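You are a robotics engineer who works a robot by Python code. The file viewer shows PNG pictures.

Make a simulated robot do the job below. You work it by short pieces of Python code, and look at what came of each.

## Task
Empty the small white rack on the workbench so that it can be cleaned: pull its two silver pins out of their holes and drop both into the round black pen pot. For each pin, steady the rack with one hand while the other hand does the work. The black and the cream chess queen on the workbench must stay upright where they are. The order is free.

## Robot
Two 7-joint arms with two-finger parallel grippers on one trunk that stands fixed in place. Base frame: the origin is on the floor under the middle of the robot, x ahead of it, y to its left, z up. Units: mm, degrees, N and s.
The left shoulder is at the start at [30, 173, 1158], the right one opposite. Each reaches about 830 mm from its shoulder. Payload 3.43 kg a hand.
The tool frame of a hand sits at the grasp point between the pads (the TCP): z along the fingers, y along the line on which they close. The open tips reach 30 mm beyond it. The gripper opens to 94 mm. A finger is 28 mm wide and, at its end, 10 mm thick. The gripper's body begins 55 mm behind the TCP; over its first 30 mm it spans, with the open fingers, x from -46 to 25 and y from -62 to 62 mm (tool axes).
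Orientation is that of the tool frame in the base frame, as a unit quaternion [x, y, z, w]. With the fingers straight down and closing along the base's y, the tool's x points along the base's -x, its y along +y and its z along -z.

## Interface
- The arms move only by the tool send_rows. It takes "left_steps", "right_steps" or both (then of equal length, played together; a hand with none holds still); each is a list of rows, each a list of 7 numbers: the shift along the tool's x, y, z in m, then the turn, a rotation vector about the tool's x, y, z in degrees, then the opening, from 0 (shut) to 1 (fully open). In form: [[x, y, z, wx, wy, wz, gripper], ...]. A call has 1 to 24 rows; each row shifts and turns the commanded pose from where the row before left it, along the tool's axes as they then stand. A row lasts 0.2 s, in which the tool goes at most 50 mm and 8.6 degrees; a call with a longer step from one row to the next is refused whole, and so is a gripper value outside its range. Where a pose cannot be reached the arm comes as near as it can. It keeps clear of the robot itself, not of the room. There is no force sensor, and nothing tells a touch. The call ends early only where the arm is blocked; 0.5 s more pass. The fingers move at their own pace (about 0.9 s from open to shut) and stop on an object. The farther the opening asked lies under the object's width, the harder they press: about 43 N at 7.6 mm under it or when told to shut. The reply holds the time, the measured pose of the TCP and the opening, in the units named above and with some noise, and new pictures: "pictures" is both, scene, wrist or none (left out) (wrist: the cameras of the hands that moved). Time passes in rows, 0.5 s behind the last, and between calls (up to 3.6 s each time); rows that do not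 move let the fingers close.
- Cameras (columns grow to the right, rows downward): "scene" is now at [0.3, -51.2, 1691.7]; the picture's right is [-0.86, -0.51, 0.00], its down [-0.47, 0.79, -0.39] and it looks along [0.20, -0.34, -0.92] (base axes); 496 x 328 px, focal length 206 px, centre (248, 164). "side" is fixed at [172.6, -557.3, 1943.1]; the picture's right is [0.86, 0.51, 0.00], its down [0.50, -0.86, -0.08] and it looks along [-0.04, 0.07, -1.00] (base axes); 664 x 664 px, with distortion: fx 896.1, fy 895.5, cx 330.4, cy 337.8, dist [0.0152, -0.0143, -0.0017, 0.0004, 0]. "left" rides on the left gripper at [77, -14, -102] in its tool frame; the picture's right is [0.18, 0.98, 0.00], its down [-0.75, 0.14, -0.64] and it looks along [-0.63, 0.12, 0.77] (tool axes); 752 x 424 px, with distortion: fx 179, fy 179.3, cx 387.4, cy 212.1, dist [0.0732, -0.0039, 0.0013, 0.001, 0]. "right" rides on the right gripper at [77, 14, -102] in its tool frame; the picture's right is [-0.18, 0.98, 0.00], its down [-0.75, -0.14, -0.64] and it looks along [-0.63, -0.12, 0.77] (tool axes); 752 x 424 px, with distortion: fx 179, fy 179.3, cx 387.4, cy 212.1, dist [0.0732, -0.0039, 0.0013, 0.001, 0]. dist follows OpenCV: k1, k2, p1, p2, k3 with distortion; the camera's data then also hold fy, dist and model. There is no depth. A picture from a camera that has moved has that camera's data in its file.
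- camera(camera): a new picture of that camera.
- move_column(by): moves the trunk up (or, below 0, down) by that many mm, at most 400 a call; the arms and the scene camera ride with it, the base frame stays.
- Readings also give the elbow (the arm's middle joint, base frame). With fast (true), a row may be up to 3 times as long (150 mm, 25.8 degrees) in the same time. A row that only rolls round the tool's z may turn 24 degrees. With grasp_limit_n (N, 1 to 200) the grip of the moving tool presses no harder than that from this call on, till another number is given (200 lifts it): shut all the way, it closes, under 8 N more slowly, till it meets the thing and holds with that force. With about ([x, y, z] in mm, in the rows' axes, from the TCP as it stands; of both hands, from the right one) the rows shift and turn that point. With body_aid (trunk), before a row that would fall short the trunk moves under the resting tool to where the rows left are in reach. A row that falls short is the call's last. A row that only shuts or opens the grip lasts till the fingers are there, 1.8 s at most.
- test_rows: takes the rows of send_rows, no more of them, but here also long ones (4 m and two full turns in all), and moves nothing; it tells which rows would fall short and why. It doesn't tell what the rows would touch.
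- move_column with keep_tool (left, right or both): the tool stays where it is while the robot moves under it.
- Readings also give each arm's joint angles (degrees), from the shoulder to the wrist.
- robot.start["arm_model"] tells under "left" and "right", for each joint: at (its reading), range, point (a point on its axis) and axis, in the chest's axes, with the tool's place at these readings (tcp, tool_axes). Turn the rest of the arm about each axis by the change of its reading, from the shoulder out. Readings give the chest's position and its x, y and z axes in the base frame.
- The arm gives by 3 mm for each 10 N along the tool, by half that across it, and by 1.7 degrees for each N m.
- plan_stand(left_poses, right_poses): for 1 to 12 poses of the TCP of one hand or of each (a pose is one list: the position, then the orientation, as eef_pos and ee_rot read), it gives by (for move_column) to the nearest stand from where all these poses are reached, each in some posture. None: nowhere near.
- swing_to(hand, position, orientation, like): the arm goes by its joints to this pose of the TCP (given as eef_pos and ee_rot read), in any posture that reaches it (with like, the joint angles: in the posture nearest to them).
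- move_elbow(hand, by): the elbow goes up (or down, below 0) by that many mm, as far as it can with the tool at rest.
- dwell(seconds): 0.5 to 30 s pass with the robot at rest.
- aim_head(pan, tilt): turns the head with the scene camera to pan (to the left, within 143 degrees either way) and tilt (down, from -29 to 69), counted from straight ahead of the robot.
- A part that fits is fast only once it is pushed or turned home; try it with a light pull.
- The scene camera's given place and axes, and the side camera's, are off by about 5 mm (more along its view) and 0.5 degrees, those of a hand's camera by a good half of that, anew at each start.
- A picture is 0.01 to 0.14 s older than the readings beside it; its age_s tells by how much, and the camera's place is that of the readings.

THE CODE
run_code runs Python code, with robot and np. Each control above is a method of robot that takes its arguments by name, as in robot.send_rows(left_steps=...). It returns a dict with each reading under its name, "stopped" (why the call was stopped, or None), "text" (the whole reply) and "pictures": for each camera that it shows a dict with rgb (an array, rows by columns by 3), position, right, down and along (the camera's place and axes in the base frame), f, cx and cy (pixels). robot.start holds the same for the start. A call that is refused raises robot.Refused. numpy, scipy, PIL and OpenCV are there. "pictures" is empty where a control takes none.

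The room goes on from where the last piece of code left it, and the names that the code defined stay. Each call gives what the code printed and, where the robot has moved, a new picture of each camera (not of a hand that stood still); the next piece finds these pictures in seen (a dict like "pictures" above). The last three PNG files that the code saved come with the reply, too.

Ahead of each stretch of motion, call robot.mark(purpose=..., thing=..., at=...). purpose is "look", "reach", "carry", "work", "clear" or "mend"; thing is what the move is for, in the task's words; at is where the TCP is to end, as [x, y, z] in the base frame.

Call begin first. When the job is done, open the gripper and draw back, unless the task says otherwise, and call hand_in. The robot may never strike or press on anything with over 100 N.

Request:
begin()

```text
The code runs in /workdir/runs/start0.
time: 0.0
left_eef_pos: [355.8, -70.6, 1252.9]
left_ee_rot: [-0.001, 1.0, -0.001, 0.0]
left_opening: 94.2
left_joint angles: [-44.2, 26.3, 1.7, 84.8, -14.7, 83.7, 49.3]
left_elbow: [156.3, 154.7, 1457.2]
right_eef_pos: [351.5, -385.4, 1241.3]
right_ee_rot: [0.0, 1.0, -0.001, -0.001]
right_opening: 93.8
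right_joint angles: [17.1, 0.6, -0.2, 92.1, -19.3, 81.7, -15.3]
right_elbow: [64.1, -294.5, 1456.8]
trunk travel left (down, up): [-275.0, 135.0]
chest position: [-0.1, 0.9, 1158.2]
chest axes: [[1.0, -0.0002, 0.0], [0.0002, 1.0, 0.0], [0.0, 0.0, 1.0]]
head pan, tilt: [-59.4, 67.1]
at 0 s; pictures: scene, right, left, side
```

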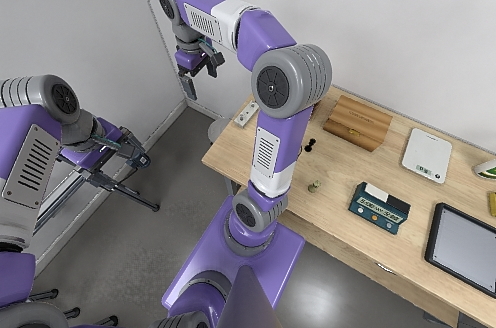

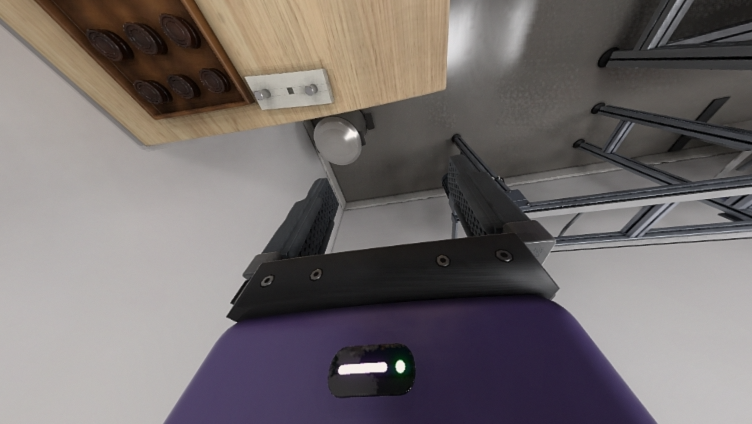

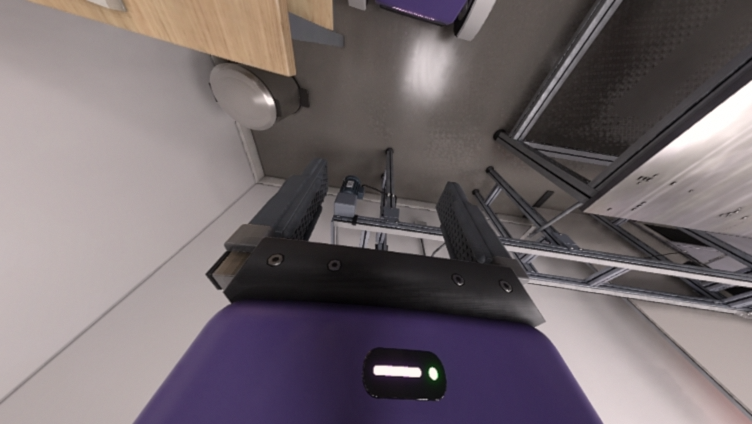

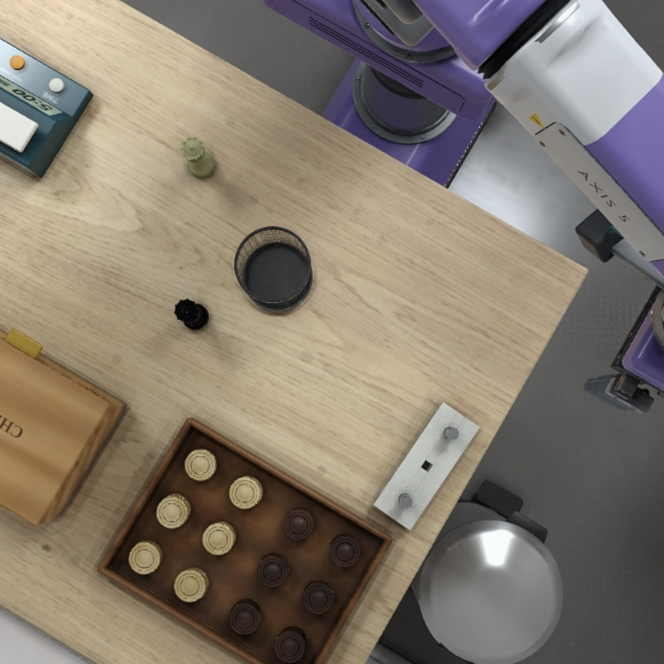

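```python
import numpy as np, cv2, json
from PIL import Image
s=robot.start
for k,v in s.items():
    if k not in('pictures','text'): print(k,v)
for k,p in s['pictures'].items():
    print(k,{a:b for a,b in p.items() if a!='rgb'})
def crop(p,box,sc,name):
    im=Image.fromarray(np.asarray(p['rgb']).astype(np.uint8)).crop(box)
    im=im.resize((im.width*sc,im.height*sc),Image.BICUBIC); im.save(name)
P0=s['pictures']
crop(P0['side'],(360,385,500,545),6,'a.png')
crop(P0['right'],(230,55,350,125),8,'b.png')
crop(P0['scene'],(200,70,360,220),6,'c.png')
```

```text
stopped None
time 0.0
left_eef_pos [355.8, -70.6, 1252.9]
left_ee_rot [-0.001, 1.0, -0.001, 0.0]
left_opening 94.2
left_joint angles [-44.2, 26.3, 1.7, 84.8, -14.7, 83.7, 49.3]
left_elbow [156.3, 154.7, 1457.2]
right_eef_pos [351.5, -385.4, 1241.3]
right_ee_rot [0.0, 1.0, -0.001, -0.001]
right_opening 93.8
right_joint angles [17.1, 0.6, -0.2, 92.1, -19.3, 81.7, -15.3]
right_elbow [64.1, -294.5, 1456.8]
trunk travel left (down, up) [-275.0, 135.0]
chest position [-0.1, 0.9, 1158.2]
chest axes [[1.0, -0.0002, 0.0], [0.0002, 1.0, 0.0], [0.0, 0.0, 1.0]]
head pan, tilt [-59.4, 67.1]
arm_model {'left': {'at': [-44.16, 26.32, 1.7, 84.84, -14.68, 83.74, 49.29], 'range': [[-129.0, 129.0], [-84.0, 118.0], [-147.0, 147.0], [2.0, 147.0], [-164.0, 164.0], [-115.0, 115.0], [-172.0, 172.0]], 'point': [[30.0, 119.2, -148.5], [30.0, 173.4, 0.0], [60.8, 175.1, 91.7], [154.6, 152.1, 298.7], [225.6, 83.3, 322.4], [356.8, -69.2, 300.4], [356.8, -69.2, 230.4]], 'axis': [[0.0, 0.3429, 0.9394], [0.6967, 0.6739, -0.246], [-0.3181, -0.0172, -0.9479], [0.7154, 0.6517, -0.2519], [-0.6482, 0.7537, 0.109], [0.7582, 0.6521, 0.0], [0.0, 0.0, 1.0]], 'slides': [False, False, False, False, False, False, False], 'tcp': [356.8, -69.2, 95.4], 'tool_axes':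 [[-1.0, 0.0002, 0.0], [0.0002, 1.0, 0.0], [0.0, 0.0, -1.0]]}, 'right': {'at': [17.07, 0.58, -0.15, 92.07, -19.32, 81.68, -15.35], 'range': [[-129.0, 129.0], [-84.0, 118.0], [-147.0, 147.0], [2.0, 147.0], [-164.0, 164.0], [-115.0, 115.0], [-172.0, 172.0]], 'point': [[30.0, -119.2, -148.5], [30.0, -173.4, 0.0], [30.9, -206.9, 90.8], [67.0, -294.6, 298.6], [159.4, -332.2, 317.9], [352.5, -385.2, 288.7], [352.5, -385.2, 218.7]], 'axis': [[0.0, 0.3429, -0.9394], [0.2935, 0.898, 0.3278], [0.0096, -0.3457, 0.9383], [0.296, 0.8973, 0.3275], [0.9542, -0.262, -0.1447], [0.2648, 0.9643, 0.0002], [0.0001, 0.0002, -1.0]], 'slides': [False, False, False, False, False, False, False], 'tcp': [352.5, -385.2, 83.7], 'tool_axes': [[-1.0, 0.0001, -0.0001], [0.0001, 1.0, 0.0002], [0.0001, 0.0002, -1.0]]}}
scene {'position': array([ 3.0000e-01, -5.1200e+01,  1.6917e+03]), 'right': array([-0.8608, -0.5089,  0.    ]), 'down': array([-0.4687,  0.7927, -0.3897]), 'along': array([ 0.1983, -0.3355, -0.9209]), 'f': 206.1, 'cx': 248.0, 'cy': 164.0, 'age_s': 0.068}
right {'position': array([ 276.3, -370.6, 1344. ]), 'right': array([ 1.839e-01,  9.829e-01, -1.000e-04]), 'down': array([ 0.7533, -0.1409,  0.6424]), 'along': array([ 0.6315, -0.1183, -0.7664]), 'f': 179.0, 'cx': 387.4, 'cy': 212.1, 'fy': 179.3, 'dist': array([ 0.0732, -0.0039,  0.0013,  0.001 ,  0.    ]), 'model': 'radial', 'age_s': 0.086}
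left {'position': array([ 280.4,  -83.7, 1354.9]), 'right': array([-1.848e-01,  9.828e-01,  3.000e-04]), 'down': array([0.7538, 0.1416, 0.6417]), 'along': array([ 0.6307,  0.1188, -0.7669]), 'f': 179.0, 'cx': 387.4, 'cy': 212.1, 'fy': 179.3, 'dist': array([ 0.0732, -0.0039,  0.0013,  0.001 ,  0.    ]), 'model': 'radial', 'age_s': 0.08}
side {'position': array([ 172.6, -557.3, 1943.1]), 'right': array([0.8622, 0.5065, 0.    ]), 'down': array([ 0.5049, -0.8594, -0.0809]), 'along': array([-0.041 ,  0.0697, -0.9967]), 'f': 896.1, 'cx': 330.4, 'cy': 337.8, 'fy': 895.5, 'dist': array([ 0.0152, -0.0143, -0.0017,  0.0004,  0.    ]), 'model': 'radial', 'age_s': 0.067}
at 0 s; pictures: a.png, b.png, c.png
```

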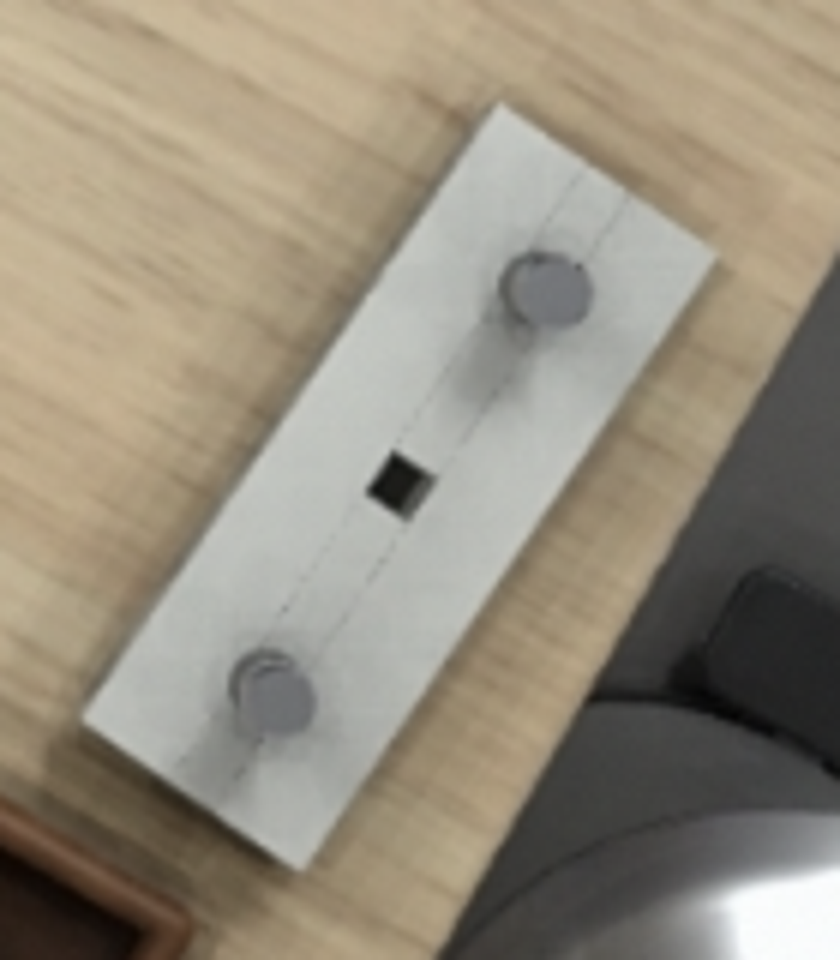

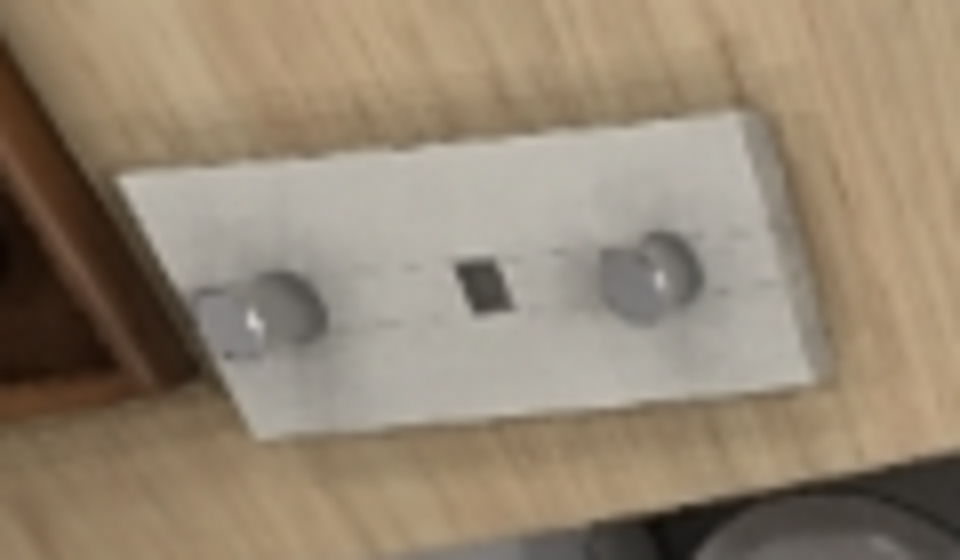

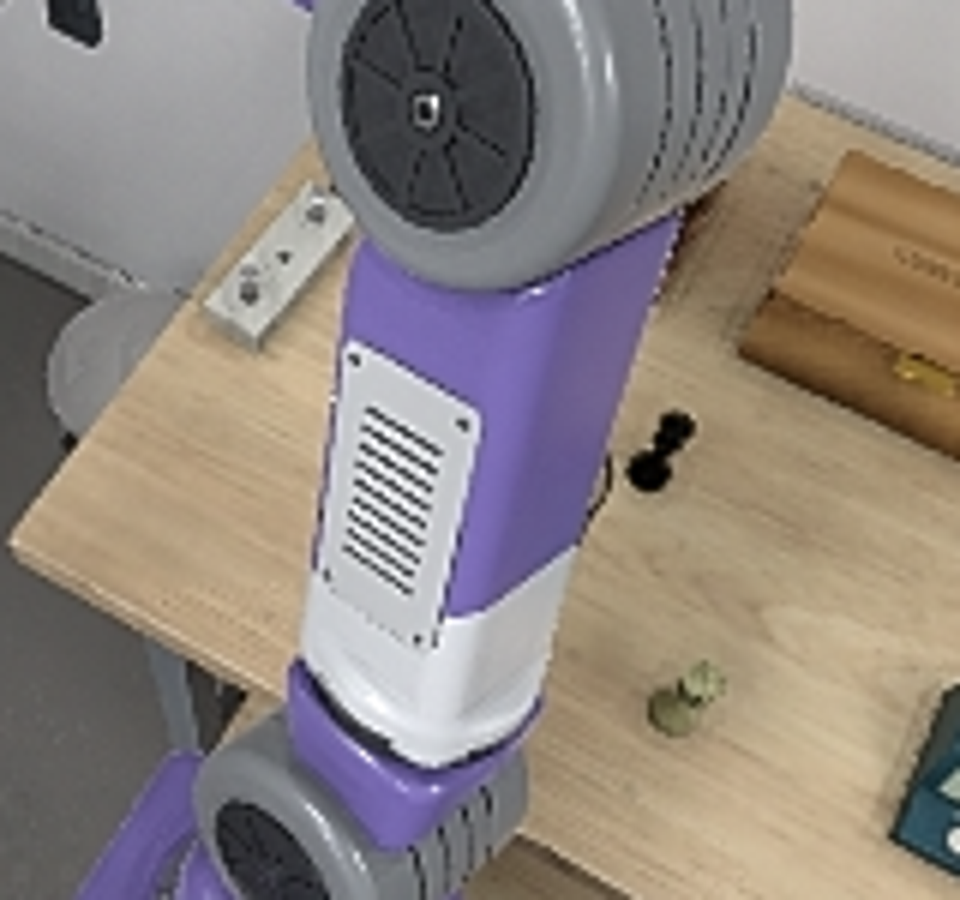

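```python
from scipy.spatial.transform import Rotation as Rot
def Kof(p):
    return np.array([[p['f'],0,p['cx']],[0,p.get('fy',p['f']),p['cy']],[0,0,1.]])
def Rof(p): return np.array([p['right'],p['down'],p['along']],float)
def ray(p,uv):
    d=np.array(p.get('dist',np.zeros(5)),float)
    n=cv2.undistortPointsIter(np.array([[uv]],float),Kof(p),d,None,None,(3,100,1e-9))[0,0]
    v=Rof(p).T@np.array([n[0],n[1],1.]); return np.array(p['position'],float),v/np.linalg.norm(v)
def proj(p,X):
    X=np.atleast_2d(np.array(X,float)); c=(X-np.array(p['position']))@Rof(p).T
    uv,_=cv2.projectPoints(c,np.zeros(3),np.zeros(3),Kof(p),np.array(p.get('dist',np.zeros(5)),float)); return uv[:,0]
def atz(p,uv,z):
    o,v=ray(p,uv); return o+v*(z-o[2])/v[2]
def tri(*obs):
    A=np.zeros((3,3));b=np.zeros(3);rs=[]
    for p,uv in obs:
        o,v=ray(p,uv);M=np.eye(3)-np.outer(v,v);A+=M;b+=M@o;rs.append((o,M))
    X=np.linalg.solve(A,b); return X.round(1),[round(float(np.linalg.norm(M@(X-o))),1) for o,M in rs]
def c2(box,sc,x,y): return (box[0]+x/sc-0.5,box[1]+y/sc-0.5)
S=lambda x,y:(P0['side'],c2((360,385),6,x,y))
Rr=lambda x,y:(P0['right'],c2((230,55),8,x,y))
C=lambda x,y:(P0['scene'],c2((200,70),6,x,y))
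print('near-in corner',tri(S(500,100),Rr(743,110),C(250,333)))
print('near-out corner',tri(S(720,255),Rr(815,385),C(205,303)))
print('far-in',tri(S(82,720),Rr(117,177)))
print('far-out',tri(S(302,872),Rr(255,441),C(308,183)))
print('hole',tri(S(401,486),Rr(484,286),C(284,257)))
print('pin near top',tri(S(552,291),Rr(635,286),C(248,272)))
print('pin far top',tri(S(279,702),Rr(228,323),C(317,195)))
print('table corner',tri((P0['side'],(587,269)),(P0['right'],(446,89)),C(10,543),(P0['left'],(295,75))))
print('near-in corner',tri(S(500,100),Rr(743,110)))
print('near-out corner',tri(S(720,255),Rr(815,385)))
crop(P0['side'],(150,110,350,350),4,'a.png')
crop(P0['left'],(0,0,400,150),3,'b.png')
crop(P0['right'],(0,0,480,180),3,'c.png')
```

```text
near-in corner (array([ 278.5, -481.9,  926.6]), [2.5, 7.6, 10.0])
near-out corner (array([ 327.3, -488.3,  920.7]), [0.8, 6.4, 5.7])
far-in (array([ 264.7, -622.8,  936.9]), [1.5, 1.5])
far-out (array([ 316.8, -626.5,  923.2]), [1.0, 8.2, 8.9])
hole (array([ 296.9, -555.4,  922.6]), [0.7, 7.6, 7.8])
pin near top (array([ 300.4, -510.7,  951.9]), [0.7, 6.7, 7.3])
pin far top (array([ 293.8, -600. ,  950.9]), [1.2, 8.4, 9.1])
table corner (array([ 349.3, -259.7,  890.8]), [0.5, 2.6, 4.8, 3.9])
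near-in corner (array([ 274.4, -484.3,  938.6]), [1.4, 1.4])
near-out corner (array([ 323.5, -488.8,  938.5]), [1.8, 1.8])
at 0 s; pictures: a.png, b.png, c.png
```

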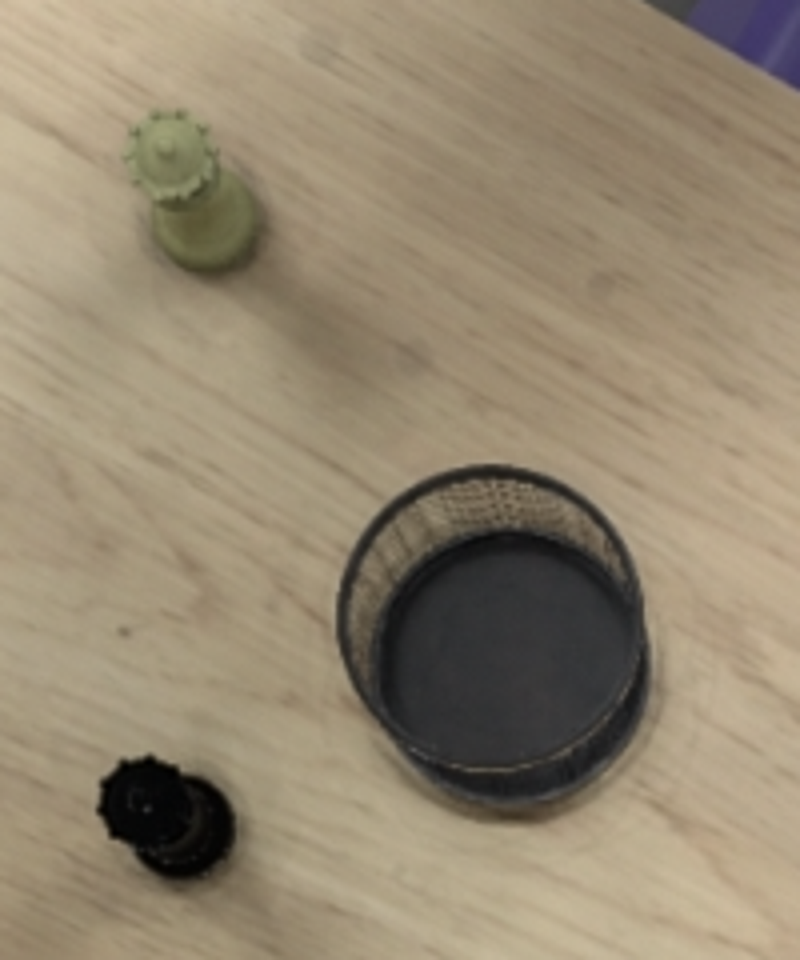

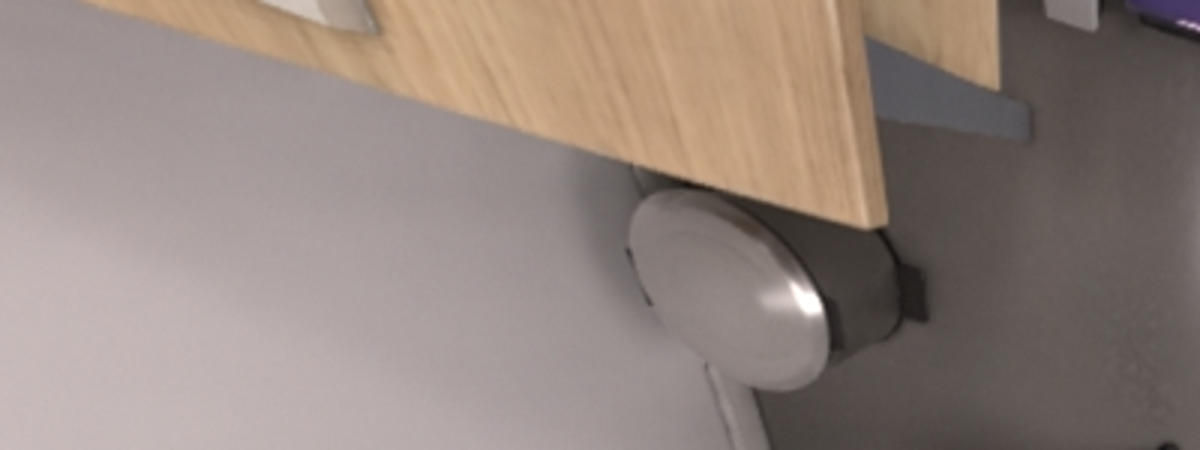

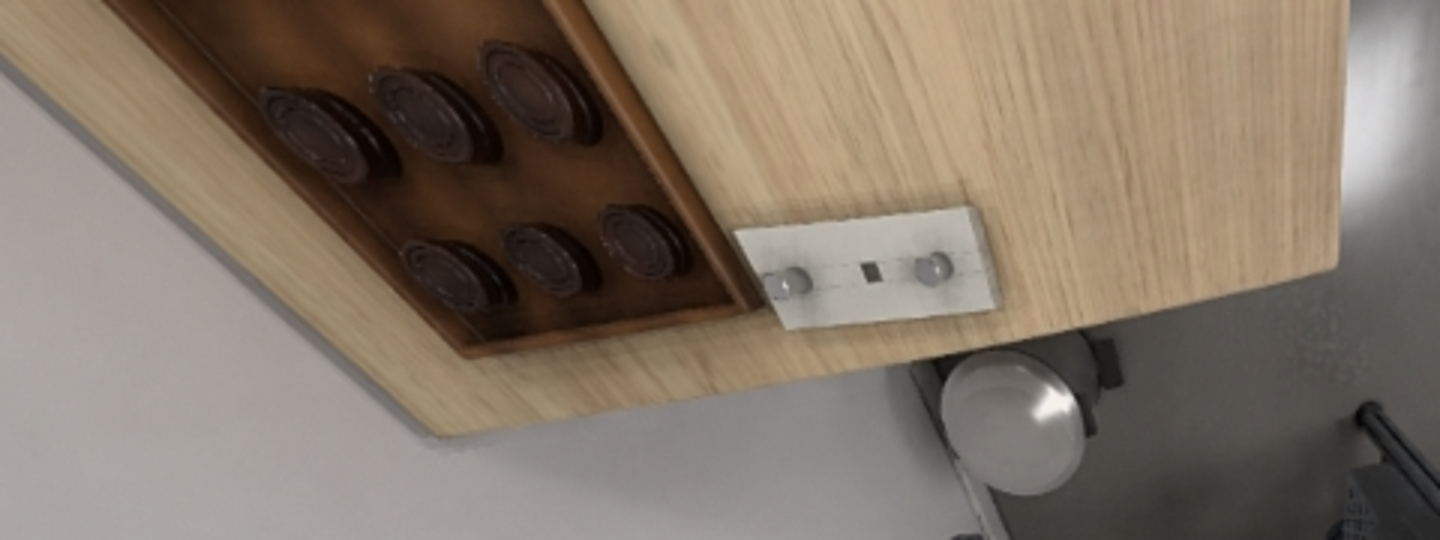

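```python
from scipy.optimize import least_squares
def adj(p,d):
    q=dict(p); R=Rot.from_rotvec(np.radians(d[3:])).as_matrix()
    q['position']=np.array(p['position'])+d[:3]
    for k in('right','down','along'): q[k]=R@np.array(p[k])
    return q
L=lambda x,y:(P0['left'],c2((0,0),3,x,y))
R3=lambda x,y:(P0['right'],c2((0,0),3,x,y))
# model: table z, corner xy, rack cx,cy,yaw,len,wid,h, pin spacing, pin h
def model(m):
    zt,tx,ty,cx,cy,yaw,Ln,W,H,sp,ph=m
    a=np.array([np.sin(np.radians(yaw)),np.cos(np.radians(yaw)),0]); b=np.array([a[1],-a[0],0]); c=np.array([cx,cy,zt+H]); u=np.array([0,0,1.])
    return dict(tc=np.array([tx,ty,zt]),ni=c+a*Ln/2-b*W/2,no=c+a*Ln/2+b*W/2,fi=c-a*Ln/2-b*W/2,fo=c-a*Ln/2+b*W/2,h=c,
      nib=c+a*Ln/2-b*W/2-u*H,nob=c+a*Ln/2+b*W/2-u*H,fob=c-a*Ln/2+b*W/2-u*H,pn=c+a*sp+u*ph,pf=c-a*sp+u*ph)
obs=[('side','ni',S(500,100)[1],.4),('side','no',S(720,255)[1],.4),('side','fi',S(82,720)[1],.4),('side','fo',S(302,872)[1],.4),('side','h',S(401,486)[1],.4),('side','pn',S(552,291)[1],.4),('side','pf',S(279,702)[1],.4),('side','tc',(587,269),.8),
('right','ni',Rr(743,110)[1],.4),('right','no',Rr(815,385)[1],.4),('right','fi',Rr(117,177)[1],.4),('right','fo',Rr(255,441)[1],.4),('right','h',Rr(484,286)[1],.4),('right','pn',Rr(635,286)[1],.5),('right','pf',Rr(228,323)[1],.5),('right','nib',Rr(768,112)[1],.5),('right','nob',Rr(832,370)[1],.5),('right','tc',R3(1335,268)[1],.6),
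('scene','ni',C(250,333)[1],.6),('scene','no',C(205,303)[1],.6),('scene','fo',C(308,183)[1],.6),('scene','h',C(284,257)[1],.5),('scene','pn',C(248,272)[1],.8),('scene','nib',C(255,351)[1],.6),('scene','tc',C(10,543)[1],.6),
('left','tc',L(872,229)[1],.6),('left','no',L(361,28)[1],1.),('left','nob',L(380,35)[1],1.)]
cams=['side','scene','right','left']; sig={'side':(5,.5),'scene':(5,.5),'right':(2.7,.27),'left':(2.7,.27)}
def res(x):
    M=model(x[:11]); r=[]; cc={}
    for i,k in enumerate(cams):
        d=x[11+6*i:17+6*i]; cc[k]=adj(P0[k],d); r+=list(d[:3]/sig[k][0])+list(d[3:]/sig[k][1])
    for k,n,uv,sg in obs: r+=list((proj(cc[k],M[n])[0]-uv)/sg)
    return np.array(r)
x0=np.r_[900,349,-260,297,-555,4,140,50,30,45,30,np.zeros(24)]
so=least_squares(res,x0); print(so.x[:11].round(1)); print(np.sqrt(np.diag(np.linalg.inv(so.jac.T@so.jac)))[:11].round(1)); print(so.x[11:].reshape(4,6).round(2)); print(so.fun.round(1))
SC=adj(P0['side'],so.x[11:17]); zt=so.x[0]
B=lambda x,y:c2((150,110),4,x,y)
print('pot bottom',atz(SC,B(515,672),zt)); 
for h in (80,90,100,110,120): print(h,atz(SC,B(491,618),zt+h), np.linalg.norm(atz(SC,B(337,618),zt+h)-atz(SC,B(645,618),zt+h)))
print('cream',atz(SC,B(205,220),zt),atz(SC,B(168,152),zt+90),'black',atz(SC,B(185,826),zt),atz(SC,B(143,800),zt+90))
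print('tray',[atz(SC,u,zt+25).round() for u in [(190,419),(393,540),(99,568)]])
crop(P0['side'],(560,180,664,430),4,'a.png')
crop(P0['scene'],(140,0,260,120),8,'b.png')
```

```text
[ 909.6  345.6 -263.8  293.4 -555.4    4.4  140.9   49.9   14.4   45.1
   29.9]
[4.9 2.5 2.3 2.4 3.1 0.2 1.1 0.5 1.5 0.4 1.4]
[[-0.33  1.42  3.91 -0.01  0.22 -0.4 ]
 [-1.26 -2.37  0.44 -0.18  0.04 -0.62]
 [ 0.7   2.21 -0.9   0.34 -0.01 -0.02]
 [-0.24 -1.93 -0.37 -0.07  0.01  0.27]]
[-0.1  0.3  0.8 -0.   0.4 -0.8 -0.3 -0.5  0.1 -0.4  0.1 -1.2  0.3  0.8
 -0.3  1.3 -0.  -0.1 -0.1 -0.7 -0.1 -0.3  0.   1.  -0.2  0.9 -0.6 -1.4
 -0.4  0.5 -0.4  0.6 -0.1 -0.2  1.3  0.   0.2 -0.6  0.6  0.3 -0.3  1.
  0.6 -0.2  0.1 -0.8  0.3 -0.8  1.   0.4  0.1 -0.1  0.3  0.2 -2.3 -0.5
 -0.6  0.9  1.  -0.1  1.8  1.4 -1.   0.8  0.  -0.6 -0.3  0.  -0.1  0.4
  0.6 -0.6 -0.7 -1.5 -0.3 -0.9 -2.2  0.7  2.3  0.4]
pot bottom [  38.04075516 -452.41222728  909.5548589 ]
80 [  35.36583453 -450.93458842  989.5548589 ] 83.12235567868211
90 [  36.79573139 -452.03068222  999.5548589 ] 82.25420032174154
100 [  38.22562826 -453.12677602 1009.5548589 ] 81.38604496480097
110 [  39.65552513 -454.22286982 1019.5548589 ] 80.51788960786043
120 [  41.08542199 -455.31896362 1029.5548589 ] 79.64973425091995
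cream [-108.94823578 -382.05209865  909.5548589 ] [-102.71234158 -386.06542711  999.5548589 ] black [ -22.30781726 -539.55666276  909.5548589 ] [ -18.65138445 -540.58481935  999.5548589 ]
tray [array([  36., -644.,  935.]), array([ 301., -646.,  935.]), array([  33., -836.,  935.])]
at 0 s; pictures: a.png, b.png
```

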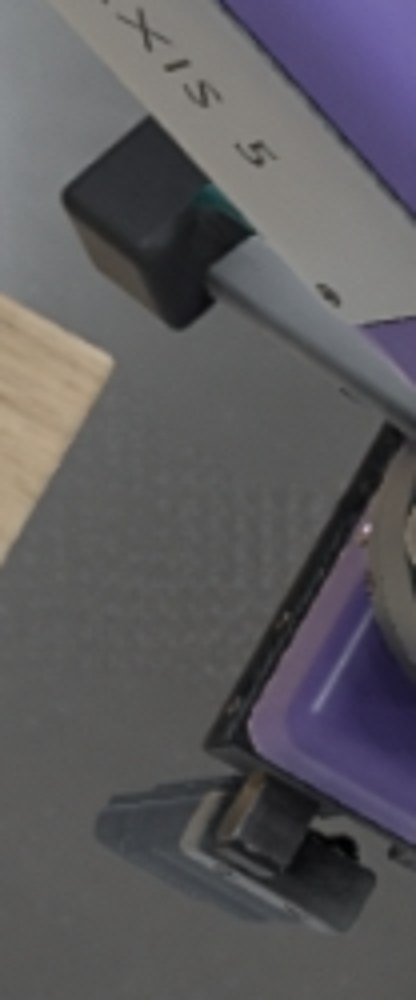

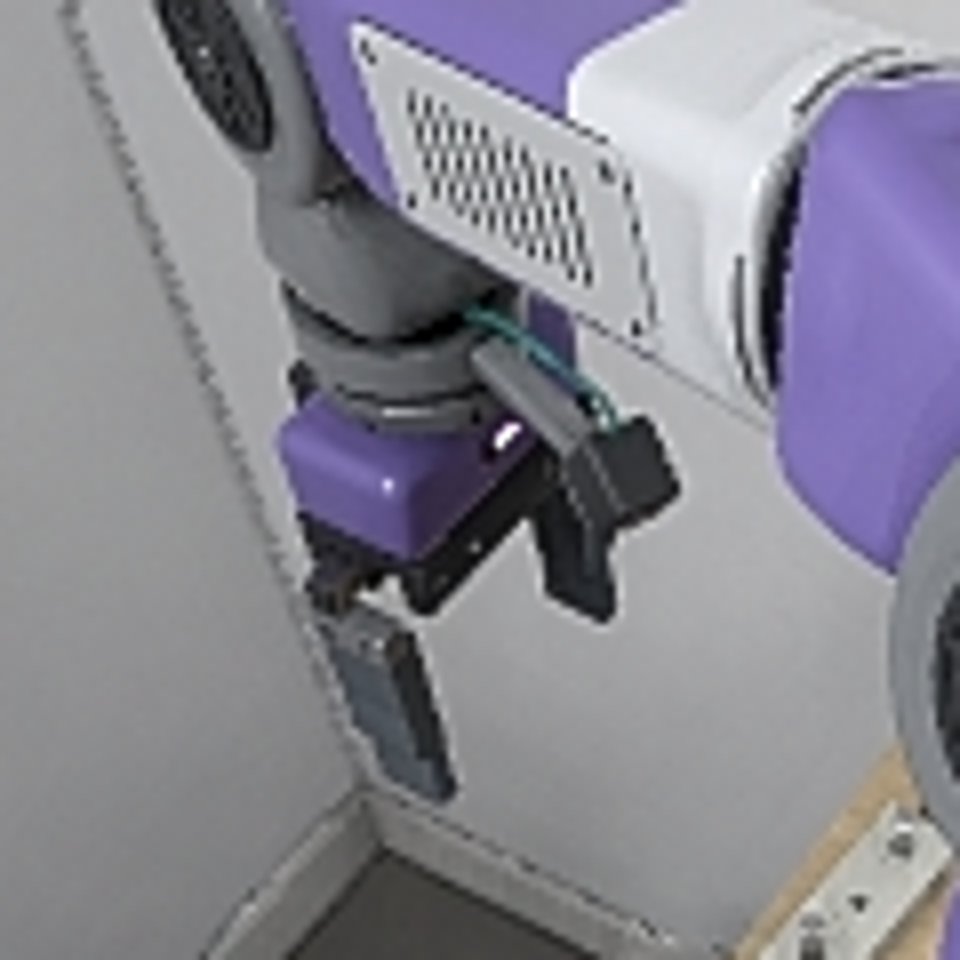

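```python
from scipy.spatial.transform import Slerp
YAW=4.4
def ori(pitch,yaw=None):
    # fingers point along -a (toward far end) and down by pitch; camera side up / toward far end
    yaw=YAW if yaw is None else yaw
    a=np.array([np.sin(np.radians(yaw)),np.cos(np.radians(yaw)),0]); u=np.array([0,0,1.]); p=np.radians(pitch)
    z=-a*np.cos(p)-u*np.sin(p); x=-a*np.sin(p)+u*np.cos(p); return Rot.from_matrix(np.c_[x,np.cross(z,x),z])
cmd={'left':[np.array([356.8,-69.2,1253.6]),Rot.from_quat([0,1,0,0]),1.0],'right':[np.array([352.5,-385.2,1241.9]),Rot.from_quat([0,1,0,0]),1.0]}
def torows(hand,poses):
    p,R,g=cmd[hand]; rows=[]
    for q,Q,gg in poses:
        rows.append([float(v) for v in np.r_[R.inv().apply(np.array(q)-p)/1000,np.degrees((R.inv()*Q).as_rotvec()),gg]]); p,R=np.array(q,float),Q
    return rows
def ease(n,k=0.5):
    t=np.arange(1,n+1)/n; return (1-k)*t+k*(3*t*t-2*t**3)
def seg(a,b,n,k=0.5):
    sl=Slerp([0,1],Rot.concatenate([a[1],b[1]]))
    return [[np.array(a[0])+(np.array(b[0])-np.array(a[0]))*t,sl(min(t,1)),a[2]+(b[2]-a[2])*t] for t in ease(n,k)]
def pose(p,R): return [float(v) for v in np.r_[p,R.as_quat()]]
print(robot.plan_stand(left_poses=[pose([297,-500,940],ori(25)),pose([296,-530,940],ori(40)),pose([305,-400,1000],ori(30))],right_poses=[pose([296,-520,960],ori(110)),pose([290,-600,960],ori(110)),pose([38,-453,1040],ori(90))]))
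Lp=seg(cmd['left'],[[305,-400,1000],ori(30),0.8],16); Rp=seg(cmd['right'],[[293,-555,1070],ori(105),0.45],16)
Lp2=Lp+seg(Lp[-1],[[297,-505,940],ori(30),0.8],4); Rp2=Rp+seg(Rp[-1],[[296,-520,960],ori(105),0.45],4)
t=robot.test_rows(left_steps=torows('left',Lp2),right_steps=torows('right',Rp2)); print(t)
```

```text
{'stopped': None, 'text': 'by: None', 'by': None, 'pictures': {}}
{'stopped': None, 'text': 'every row is in reach', 'every row is in reach': '', 'pictures': {}}
at 0 s; pictures: scene, side
```

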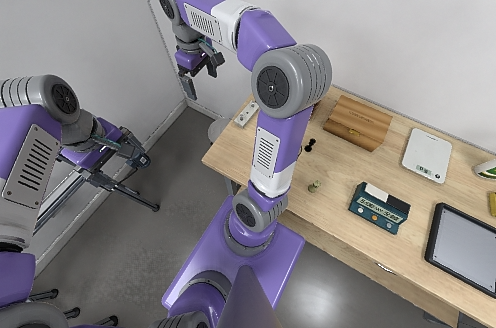

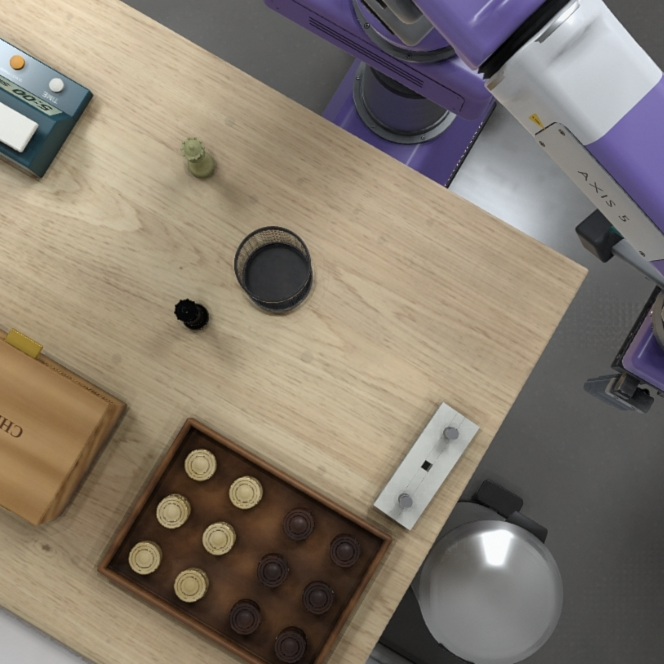

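```python
AM=robot.start['arm_model']; CH=np.array([0,0,1158.2])
def fk(hand,q,allp=False):
    m=AM[hand]; R=np.eye(3); t=np.zeros(3); pts=[]
    for i in range(7):
        p=np.array(m['point'][i]); a=np.array(m['axis'][i]); a=a/np.linalg.norm(a)
        pts.append(R@p+t+CH)
        Ri=Rot.from_rotvec(a*np.radians(q[i]-m['at'][i])).as_matrix()
        t=R@(p-Ri@p)+t; R=R@Ri
    T=R@np.array(m['tcp'])+t+CH; Q=Rot.from_matrix(R@np.array(m['tool_axes']).T)
    return (T,Q,np.array(pts)) if allp else (T,Q)
def ik(hand,p,Q,q0):
    rg=np.array(AM[hand]['range']); q0=np.clip(q0,rg[:,0]+.1,rg[:,1]-.1)
    def f(q):
        T,R=fk(hand,q); return np.r_[T-p,np.degrees((R*Q.inv()).as_rotvec())*3,(q-q0)*0.02]
    s=least_squares(f,q0,bounds=(rg[:,0],rg[:,1])); return s.x,np.linalg.norm(s.fun[:6])
for hand,PP in(('left',Lp2),('right',Rp2)):
    q=np.array(AM[hand]['at'])
    for i,(p,Q,g) in enumerate(PP):
        q,e=ik(hand,p,Q,q)
        if i%4==3: print(hand,i,q.round(),round(e,1),fk(hand,q,1)[2][[3,5]].round().tolist())
for p,pt in(([297,-500,940],25),([297,-500,940],35),([297,-490,940],45),([296,-530,940],30),([296,-530,940],40),([296,-550,940],30)):
    print('L',p,pt,robot.plan_stand(left_poses=[pose(p,ori(pt))])['by'])
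for p,pt in(([296,-520,960],110),([290,-600,960],110),([290,-600,960],100),([290,-600,960],90),([38,-453,1040],90),([38,-453,1040],110)):
    print('R',p,pt,robot.plan_stand(right_poses=[pose(p,ori(pt))])['by'])
```

```text
left 3 [-43.  34.   2.  85.  -2.  74.  63.] 0.0 [[181.0, 124.0, 1441.0], [376.0, -100.0, 1402.0]]
left 7 [-41.  44.   5.  90.  16.  51.  76.] 0.0 [[217.0, 89.0, 1409.0], [381.0, -138.0, 1300.0]]
left 11 [-34.  59.  17.  92.  37.  23.  77.] 0.0 [[267.0, 56.0, 1346.0], [354.0, -182.0, 1185.0]]
left 15 [-23.  80.  39.  89.  40.  -2.  72.] 0.0 [[317.0, 45.0, 1237.0], [319.0, -223.0, 1103.0]]
left 19 [-44.  96.  27.  53.  43.  11.  81.] 0.0 [[246.0, -68.0, 1176.0], [311.0, -328.0, 1042.0]]
right 3 [ 22.   1.  -5.  95. -15.  74. -42.] 0.0 [[66.0, -300.0, 1455.0], [333.0, -429.0, 1412.0]]
right 7 [ 31.   6. -10.  95.  -7.  69. -82.] 0.0 [[83.0, -319.0, 1443.0], [310.0, -496.0, 1359.0]]
right 11 [  42.   15.  -10.   89.   -0.   69. -120.] 0.0 [[111.0, -354.0, 1415.0], [295.0, -563.0, 1305.0]]
right 15 [  49.   22.   -8.   81.    1.   72. -143.] 0.0 [[127.0, -384.0, 1385.0], [289.0, -608.0, 1268.0]]
right 19 [  49.   29.   -8.   93.    2.   53. -143.] 0.0 [[148.0, -401.0, 1357.0], [292.0, -573.0, 1158.0]]
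L [297, -500, 940] 25 -100.0
L [297, -500, 940] 35 -100.0
L [297, -490, 940] 45 -100.0
L [296, -530, 940] 30 None
L [296, -530, 940] 40 None
L [296, -550, 940] 30 None
R [296, -520, 960] 110 0.0
R [290, -600, 960] 110 0.0
R [290, -600, 960] 100 0.0
R [290, -600, 960] 90 0.0
R [38, -453, 1040] 90 0.0
R [38, -453, 1040] 110 0.0
at 0 s; pictures: scene, side
```

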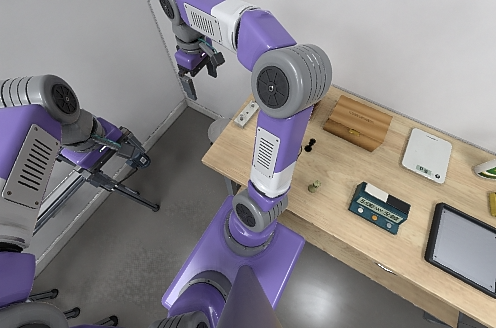

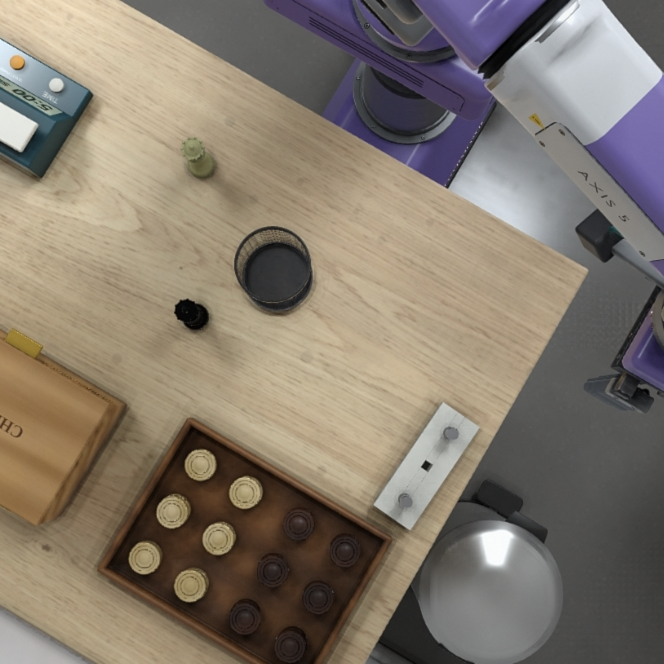

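```python
print(robot.plan_stand(left_poses=[pose([297,-500,940],ori(30)),pose([305,-400,1000],ori(30))],right_poses=[pose([296,-520,960],ori(110)),pose([290,-600,960],ori(110)),pose([38,-453,1040],ori(90)),pose([38,-453,1080],ori(105))])['by'])
for y in(-505,-510,-515,-520):
  for pt in (25,35): print(y,pt,robot.plan_stand(left_poses=[pose([297,y,940],ori(pt))])['by'])
CH=np.array([0,0,1058.2])
a=[cmd['left'][0]-[0,0,100],cmd['left'][1],1]; b=[cmd['right'][0]-[0,0,100],cmd['right'][1],1]
Lp=seg(a,[[305,-400,1000],ori(30),0.8],16); Rp=seg(b,[[293,-555,1070],ori(105),0.45],16)
Lp2=Lp+seg(Lp[-1],[[297,-505,940],ori(30),0.8],4); Rp2=Rp+seg(Rp[-1],[[296,-520,960],ori(105),0.45],4)
Rp2+=seg(Rp2[-1],[[296,-520,1070],ori(105),0.45],4); Rp2+=seg(Rp2[-1],[[38,-453,1060],ori(95),0.45],8)
for hand,PP in(('left',Lp2),('right',Rp2)):
    q=np.array(AM[hand]['at'])
    for i,(p,Q,g) in enumerate(PP):
        q,e=ik(hand,p,Q,q)
        if i%4==3: print(hand,i,q.round(),round(e,1),fk(hand,q,1)[2][[3,5]].round().tolist())
```

```text
-100.0
-505 25 -100.0
-505 35 -100.0
-510 25 -100.0
-510 35 -100.0
-515 25 -100.0
-515 35 -100.0
-520 25 -100.0
-520 35 None
left 3 [-44.  33.   2.  82.  -2.  77.  63.] 0.0 [[178.0, 124.0, 1342.0], [376.0, -100.0, 1322.0]]
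left 7 [-43.  41.   4.  84.  16.  59.  79.] 0.0 [[204.0, 94.0, 1320.0], [381.0, -138.0, 1250.0]]
left 11 [-41.  51.  12.  89.  36.  32.  86.] 0.0 [[230.0, 62.0, 1288.0], [354.0, -182.0, 1164.0]]
left 15 [-34.  63.  28.  89.  48.   8.  82.] 0.0 [[269.0, 42.0, 1233.0], [319.0, -223.0, 1103.0]]
left 19 [-51.  82.  17.  59.  47.  16.  92.] 0.0 [[228.0, -64.0, 1157.0], [311.0, -328.0, 1042.0]]
right 3 [ 21.   0.  -4.  92. -15.  78. -42.] 0.0 [[64.0, -299.0, 1355.0], [333.0, -429.0, 1332.0]]
right 7 [ 29.   4. -10.  88.  -7.  78. -81.] 0.0 [[76.0, -313.0, 1347.0], [310.0, -496.0, 1309.0]]
right 11 [  38.   11.  -12.   79.   -1.   82. -118.] 0.0 [[100.0, -340.0, 1328.0], [295.0, -563.0, 1285.0]]
right 15 [  45.   17.  -11.   70.    1.   88. -141.] 0.0 [[117.0, -365.0, 1305.0], [289.0, -608.0, 1268.0]]
right 19 [  44.   19.  -11.   90.    1.   66. -141.] 0.0 [[124.0, -369.0, 1299.0], [292.0, -573.0, 1158.0]]
right 23 [  41.   12.  -10.   80.   -0.   84. -137.] 0.0 [[103.0, -347.0, 1323.0], [292.0, -573.0, 1268.0]]
right 27 [  46.   -8.  -14.  107.   -7.   73. -144.] 0.0 [[14.0, -281.0, 1364.0], [164.0, -522.0, 1267.0]]
right 31 [  52.  -26.  -24.  122.  -15.   67. -156.] 0.0 [[-50.0, -204.0, 1371.0], [37.0, -471.0, 1264.0]]
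at 0 s; pictures: scene, side
```

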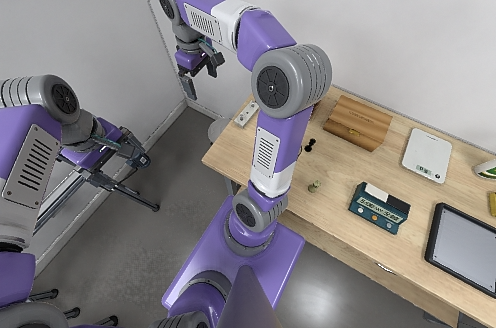

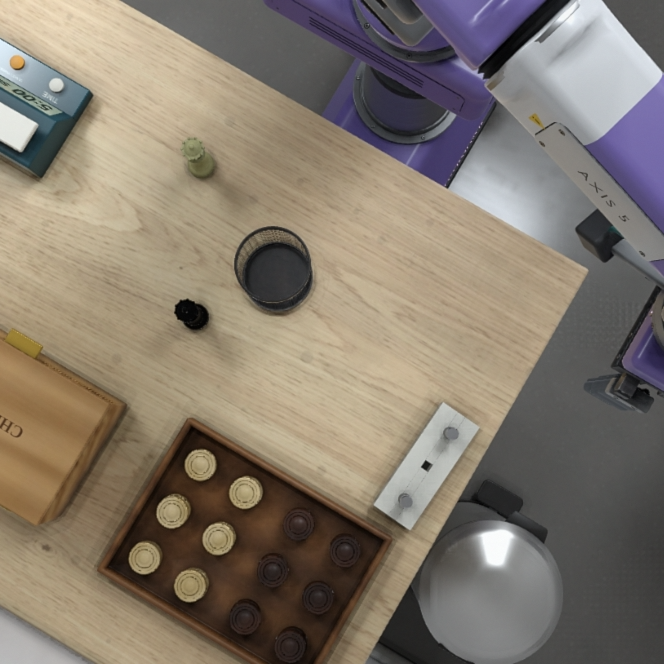

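```python
def show(r):
    for k in('stopped','time','left_eef_pos','left_ee_rot','left_opening','left_joint angles','right_eef_pos','right_ee_rot','right_opening','right_joint angles','left_elbow','right_elbow','chest position'):
        if k in r: print(k,r[k])
    for h in('left','right'):
        if h+'_eef_pos' in r: print(h,'err',(np.array(r[h+'_eef_pos'])-cmd[h][0]).round(1),np.degrees((Rot.from_quat(r[h+'_ee_rot'])*cmd[h][1].inv()).as_rotvec()).round(2))
def go(L=None,R=None,**kw):
    a={}
    if L: a['left_steps']=torows('left',L)
    if R: a['right_steps']=torows('right',R)
    r=robot.send_rows(**a,**kw)
    if L: cmd['left']=[np.array(L[-1][0],float),L[-1][1],L[-1][2]]
    if R: cmd['right']=[np.array(R[-1][0],float),R[-1][1],R[-1][2]]
    show(r); return r
robot.mark(purpose='reach',thing='small white rack',at=[305,-400,1000])
r=robot.move_column(by=-100)
for h in cmd: cmd[h][0]=cmd[h][0]-[0,0,100]
show(r)
Lp=seg(cmd['left'],[[305,-400,1000],ori(30),0.85],16); Rp=seg(cmd['right'],[[294,-545,1060],ori(105),0.45],16)
t=robot.test_rows(left_steps=torows('left',Lp),right_steps=torows('right',Rp)); print(t['text'])
if t['text']=='every row is in reach':
    r=go(Lp,Rp)
```

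```text
stopped None
time 1.8
left_eef_pos [356.5, -69.5, 1153.1]
left_ee_rot [-0.001, 1.0, -0.001, 0.0]
left_opening 94.2
left_joint angles [-44.0, 26.3, 1.9, 85.0, -14.7, 83.6, 49.4]
right_eef_pos [352.1, -384.8, 1141.7]
right_ee_rot [0.0, 1.0, -0.001, 0.0]
right_opening 93.8
right_joint angles [17.3, 0.6, 0.1, 92.2, -19.3, 81.6, -15.3]
left_elbow [153.3, 151.9, 1356.9]
right_elbow [67.3, -293.6, 1356.0]
chest position [-0.4, 0.0, 1059.3]
left err [-0.3 -0.3 -0.5] [-0.11  0.    0.11]
right err [-0.4  0.4 -0.2] [-0.11  0.    0.  ]
every row is in reach
stopped None
time 5.9
left_eef_pos [304.7, -400.5, 1000.3]
left_ee_rot [-0.589, 0.635, -0.34, -0.367]
left_opening 79.9
left_joint angles [-34.5, 62.7, 27.8, 89.0, 50.1, 8.6, 80.6]
right_eef_pos [294.4, -544.9, 1060.7]
right_ee_rot [-0.673, 0.728, 0.089, 0.095]
right_opening 41.7
right_joint angles [42.5, 16.0, -12.4, 75.1, 1.3, 84.3, -140.1]
left_elbow [270.1, 40.1, 1236.6]
right_elbow [115.3, -358.3, 1309.7]
chest position [-0.2, 0.1, 1059.2]
left err [-0.3 -0.5  0.3] [-0.02  0.03  0.08]
right err [0.4 0.1 0.7] [-0.03  0.1  -0.08]
at 6 s; pictures: scene, right, left, side
```

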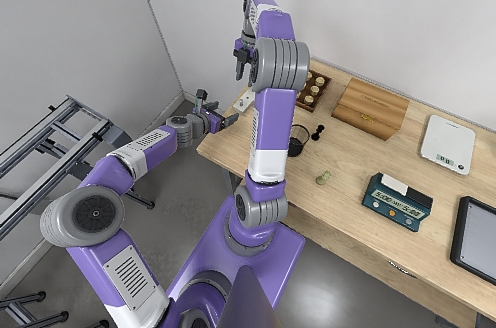

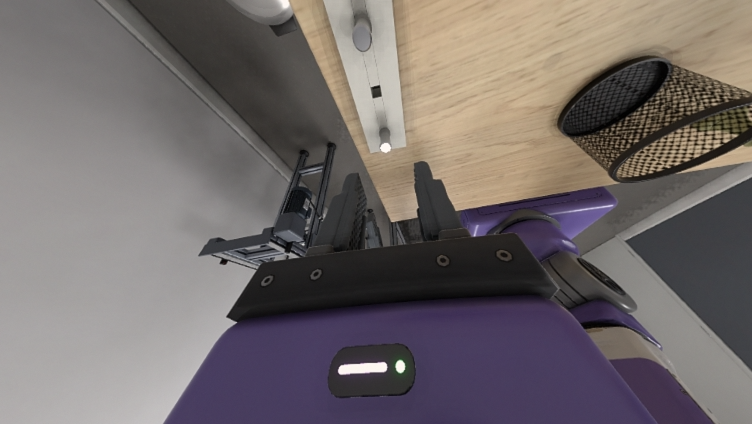

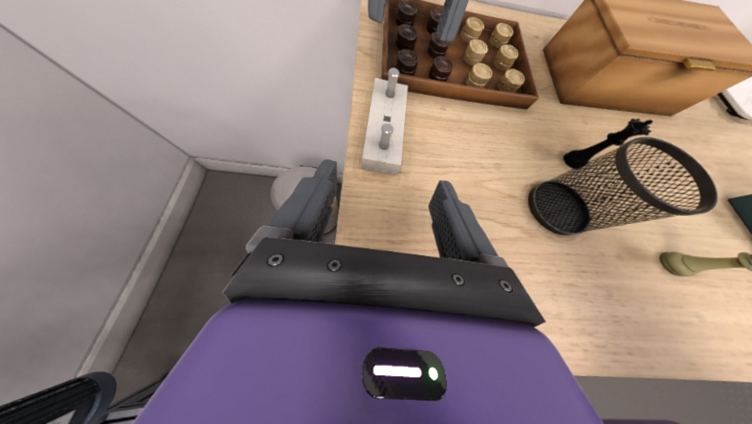

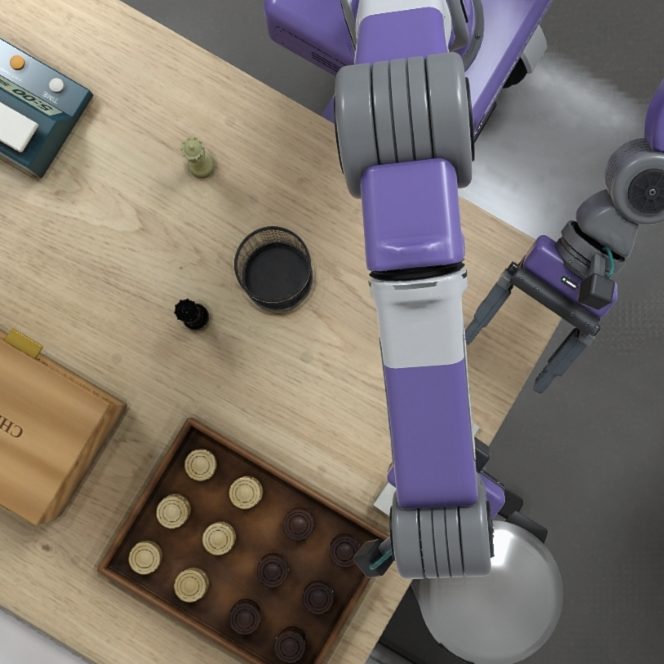

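```python
P1=dict(seen)
crop(P1['left'],(345,55,425,185),8,'a.png')
crop(P1['right'],(315,0,435,165),6,'b.png')
crop(P1['left'],(510,100,752,290),4,'c.png')
for k in('left','right'): print({a:b for a,b in P1[k].items() if a!='rgb'})
```

```text
{'position': array([ 323.3, -351. , 1118.9]), 'right': array([-0.9871, -0.016 ,  0.1595]), 'down': array([-0.0688,  0.9409, -0.3315]), 'along': array([-0.1448, -0.3382, -0.9299]), 'f': 179.0, 'cx': 387.4, 'cy': 212.1, 'fy': 179.3, 'dist': array([ 0.0732, -0.0039,  0.0013,  0.001 ,  0.    ]), 'model': 'radial', 'age_s': 0.078}
{'position': array([ 271.3, -644.5, 1139.4]), 'right': array([-0.9657,  0.2552,  0.0472]), 'down': array([0.1852, 0.5496, 0.8146]), 'along': array([ 0.182 ,  0.7954, -0.578 ]), 'f': 179.0, 'cx': 387.4, 'cy': 212.1, 'fy': 179.3, 'dist': array([ 0.0732, -0.0039,  0.0013,  0.001 ,  0.    ]), 'model': 'radial', 'age_s': 0.084}
at 6 s; pictures: a.png, b.png, c.png
```

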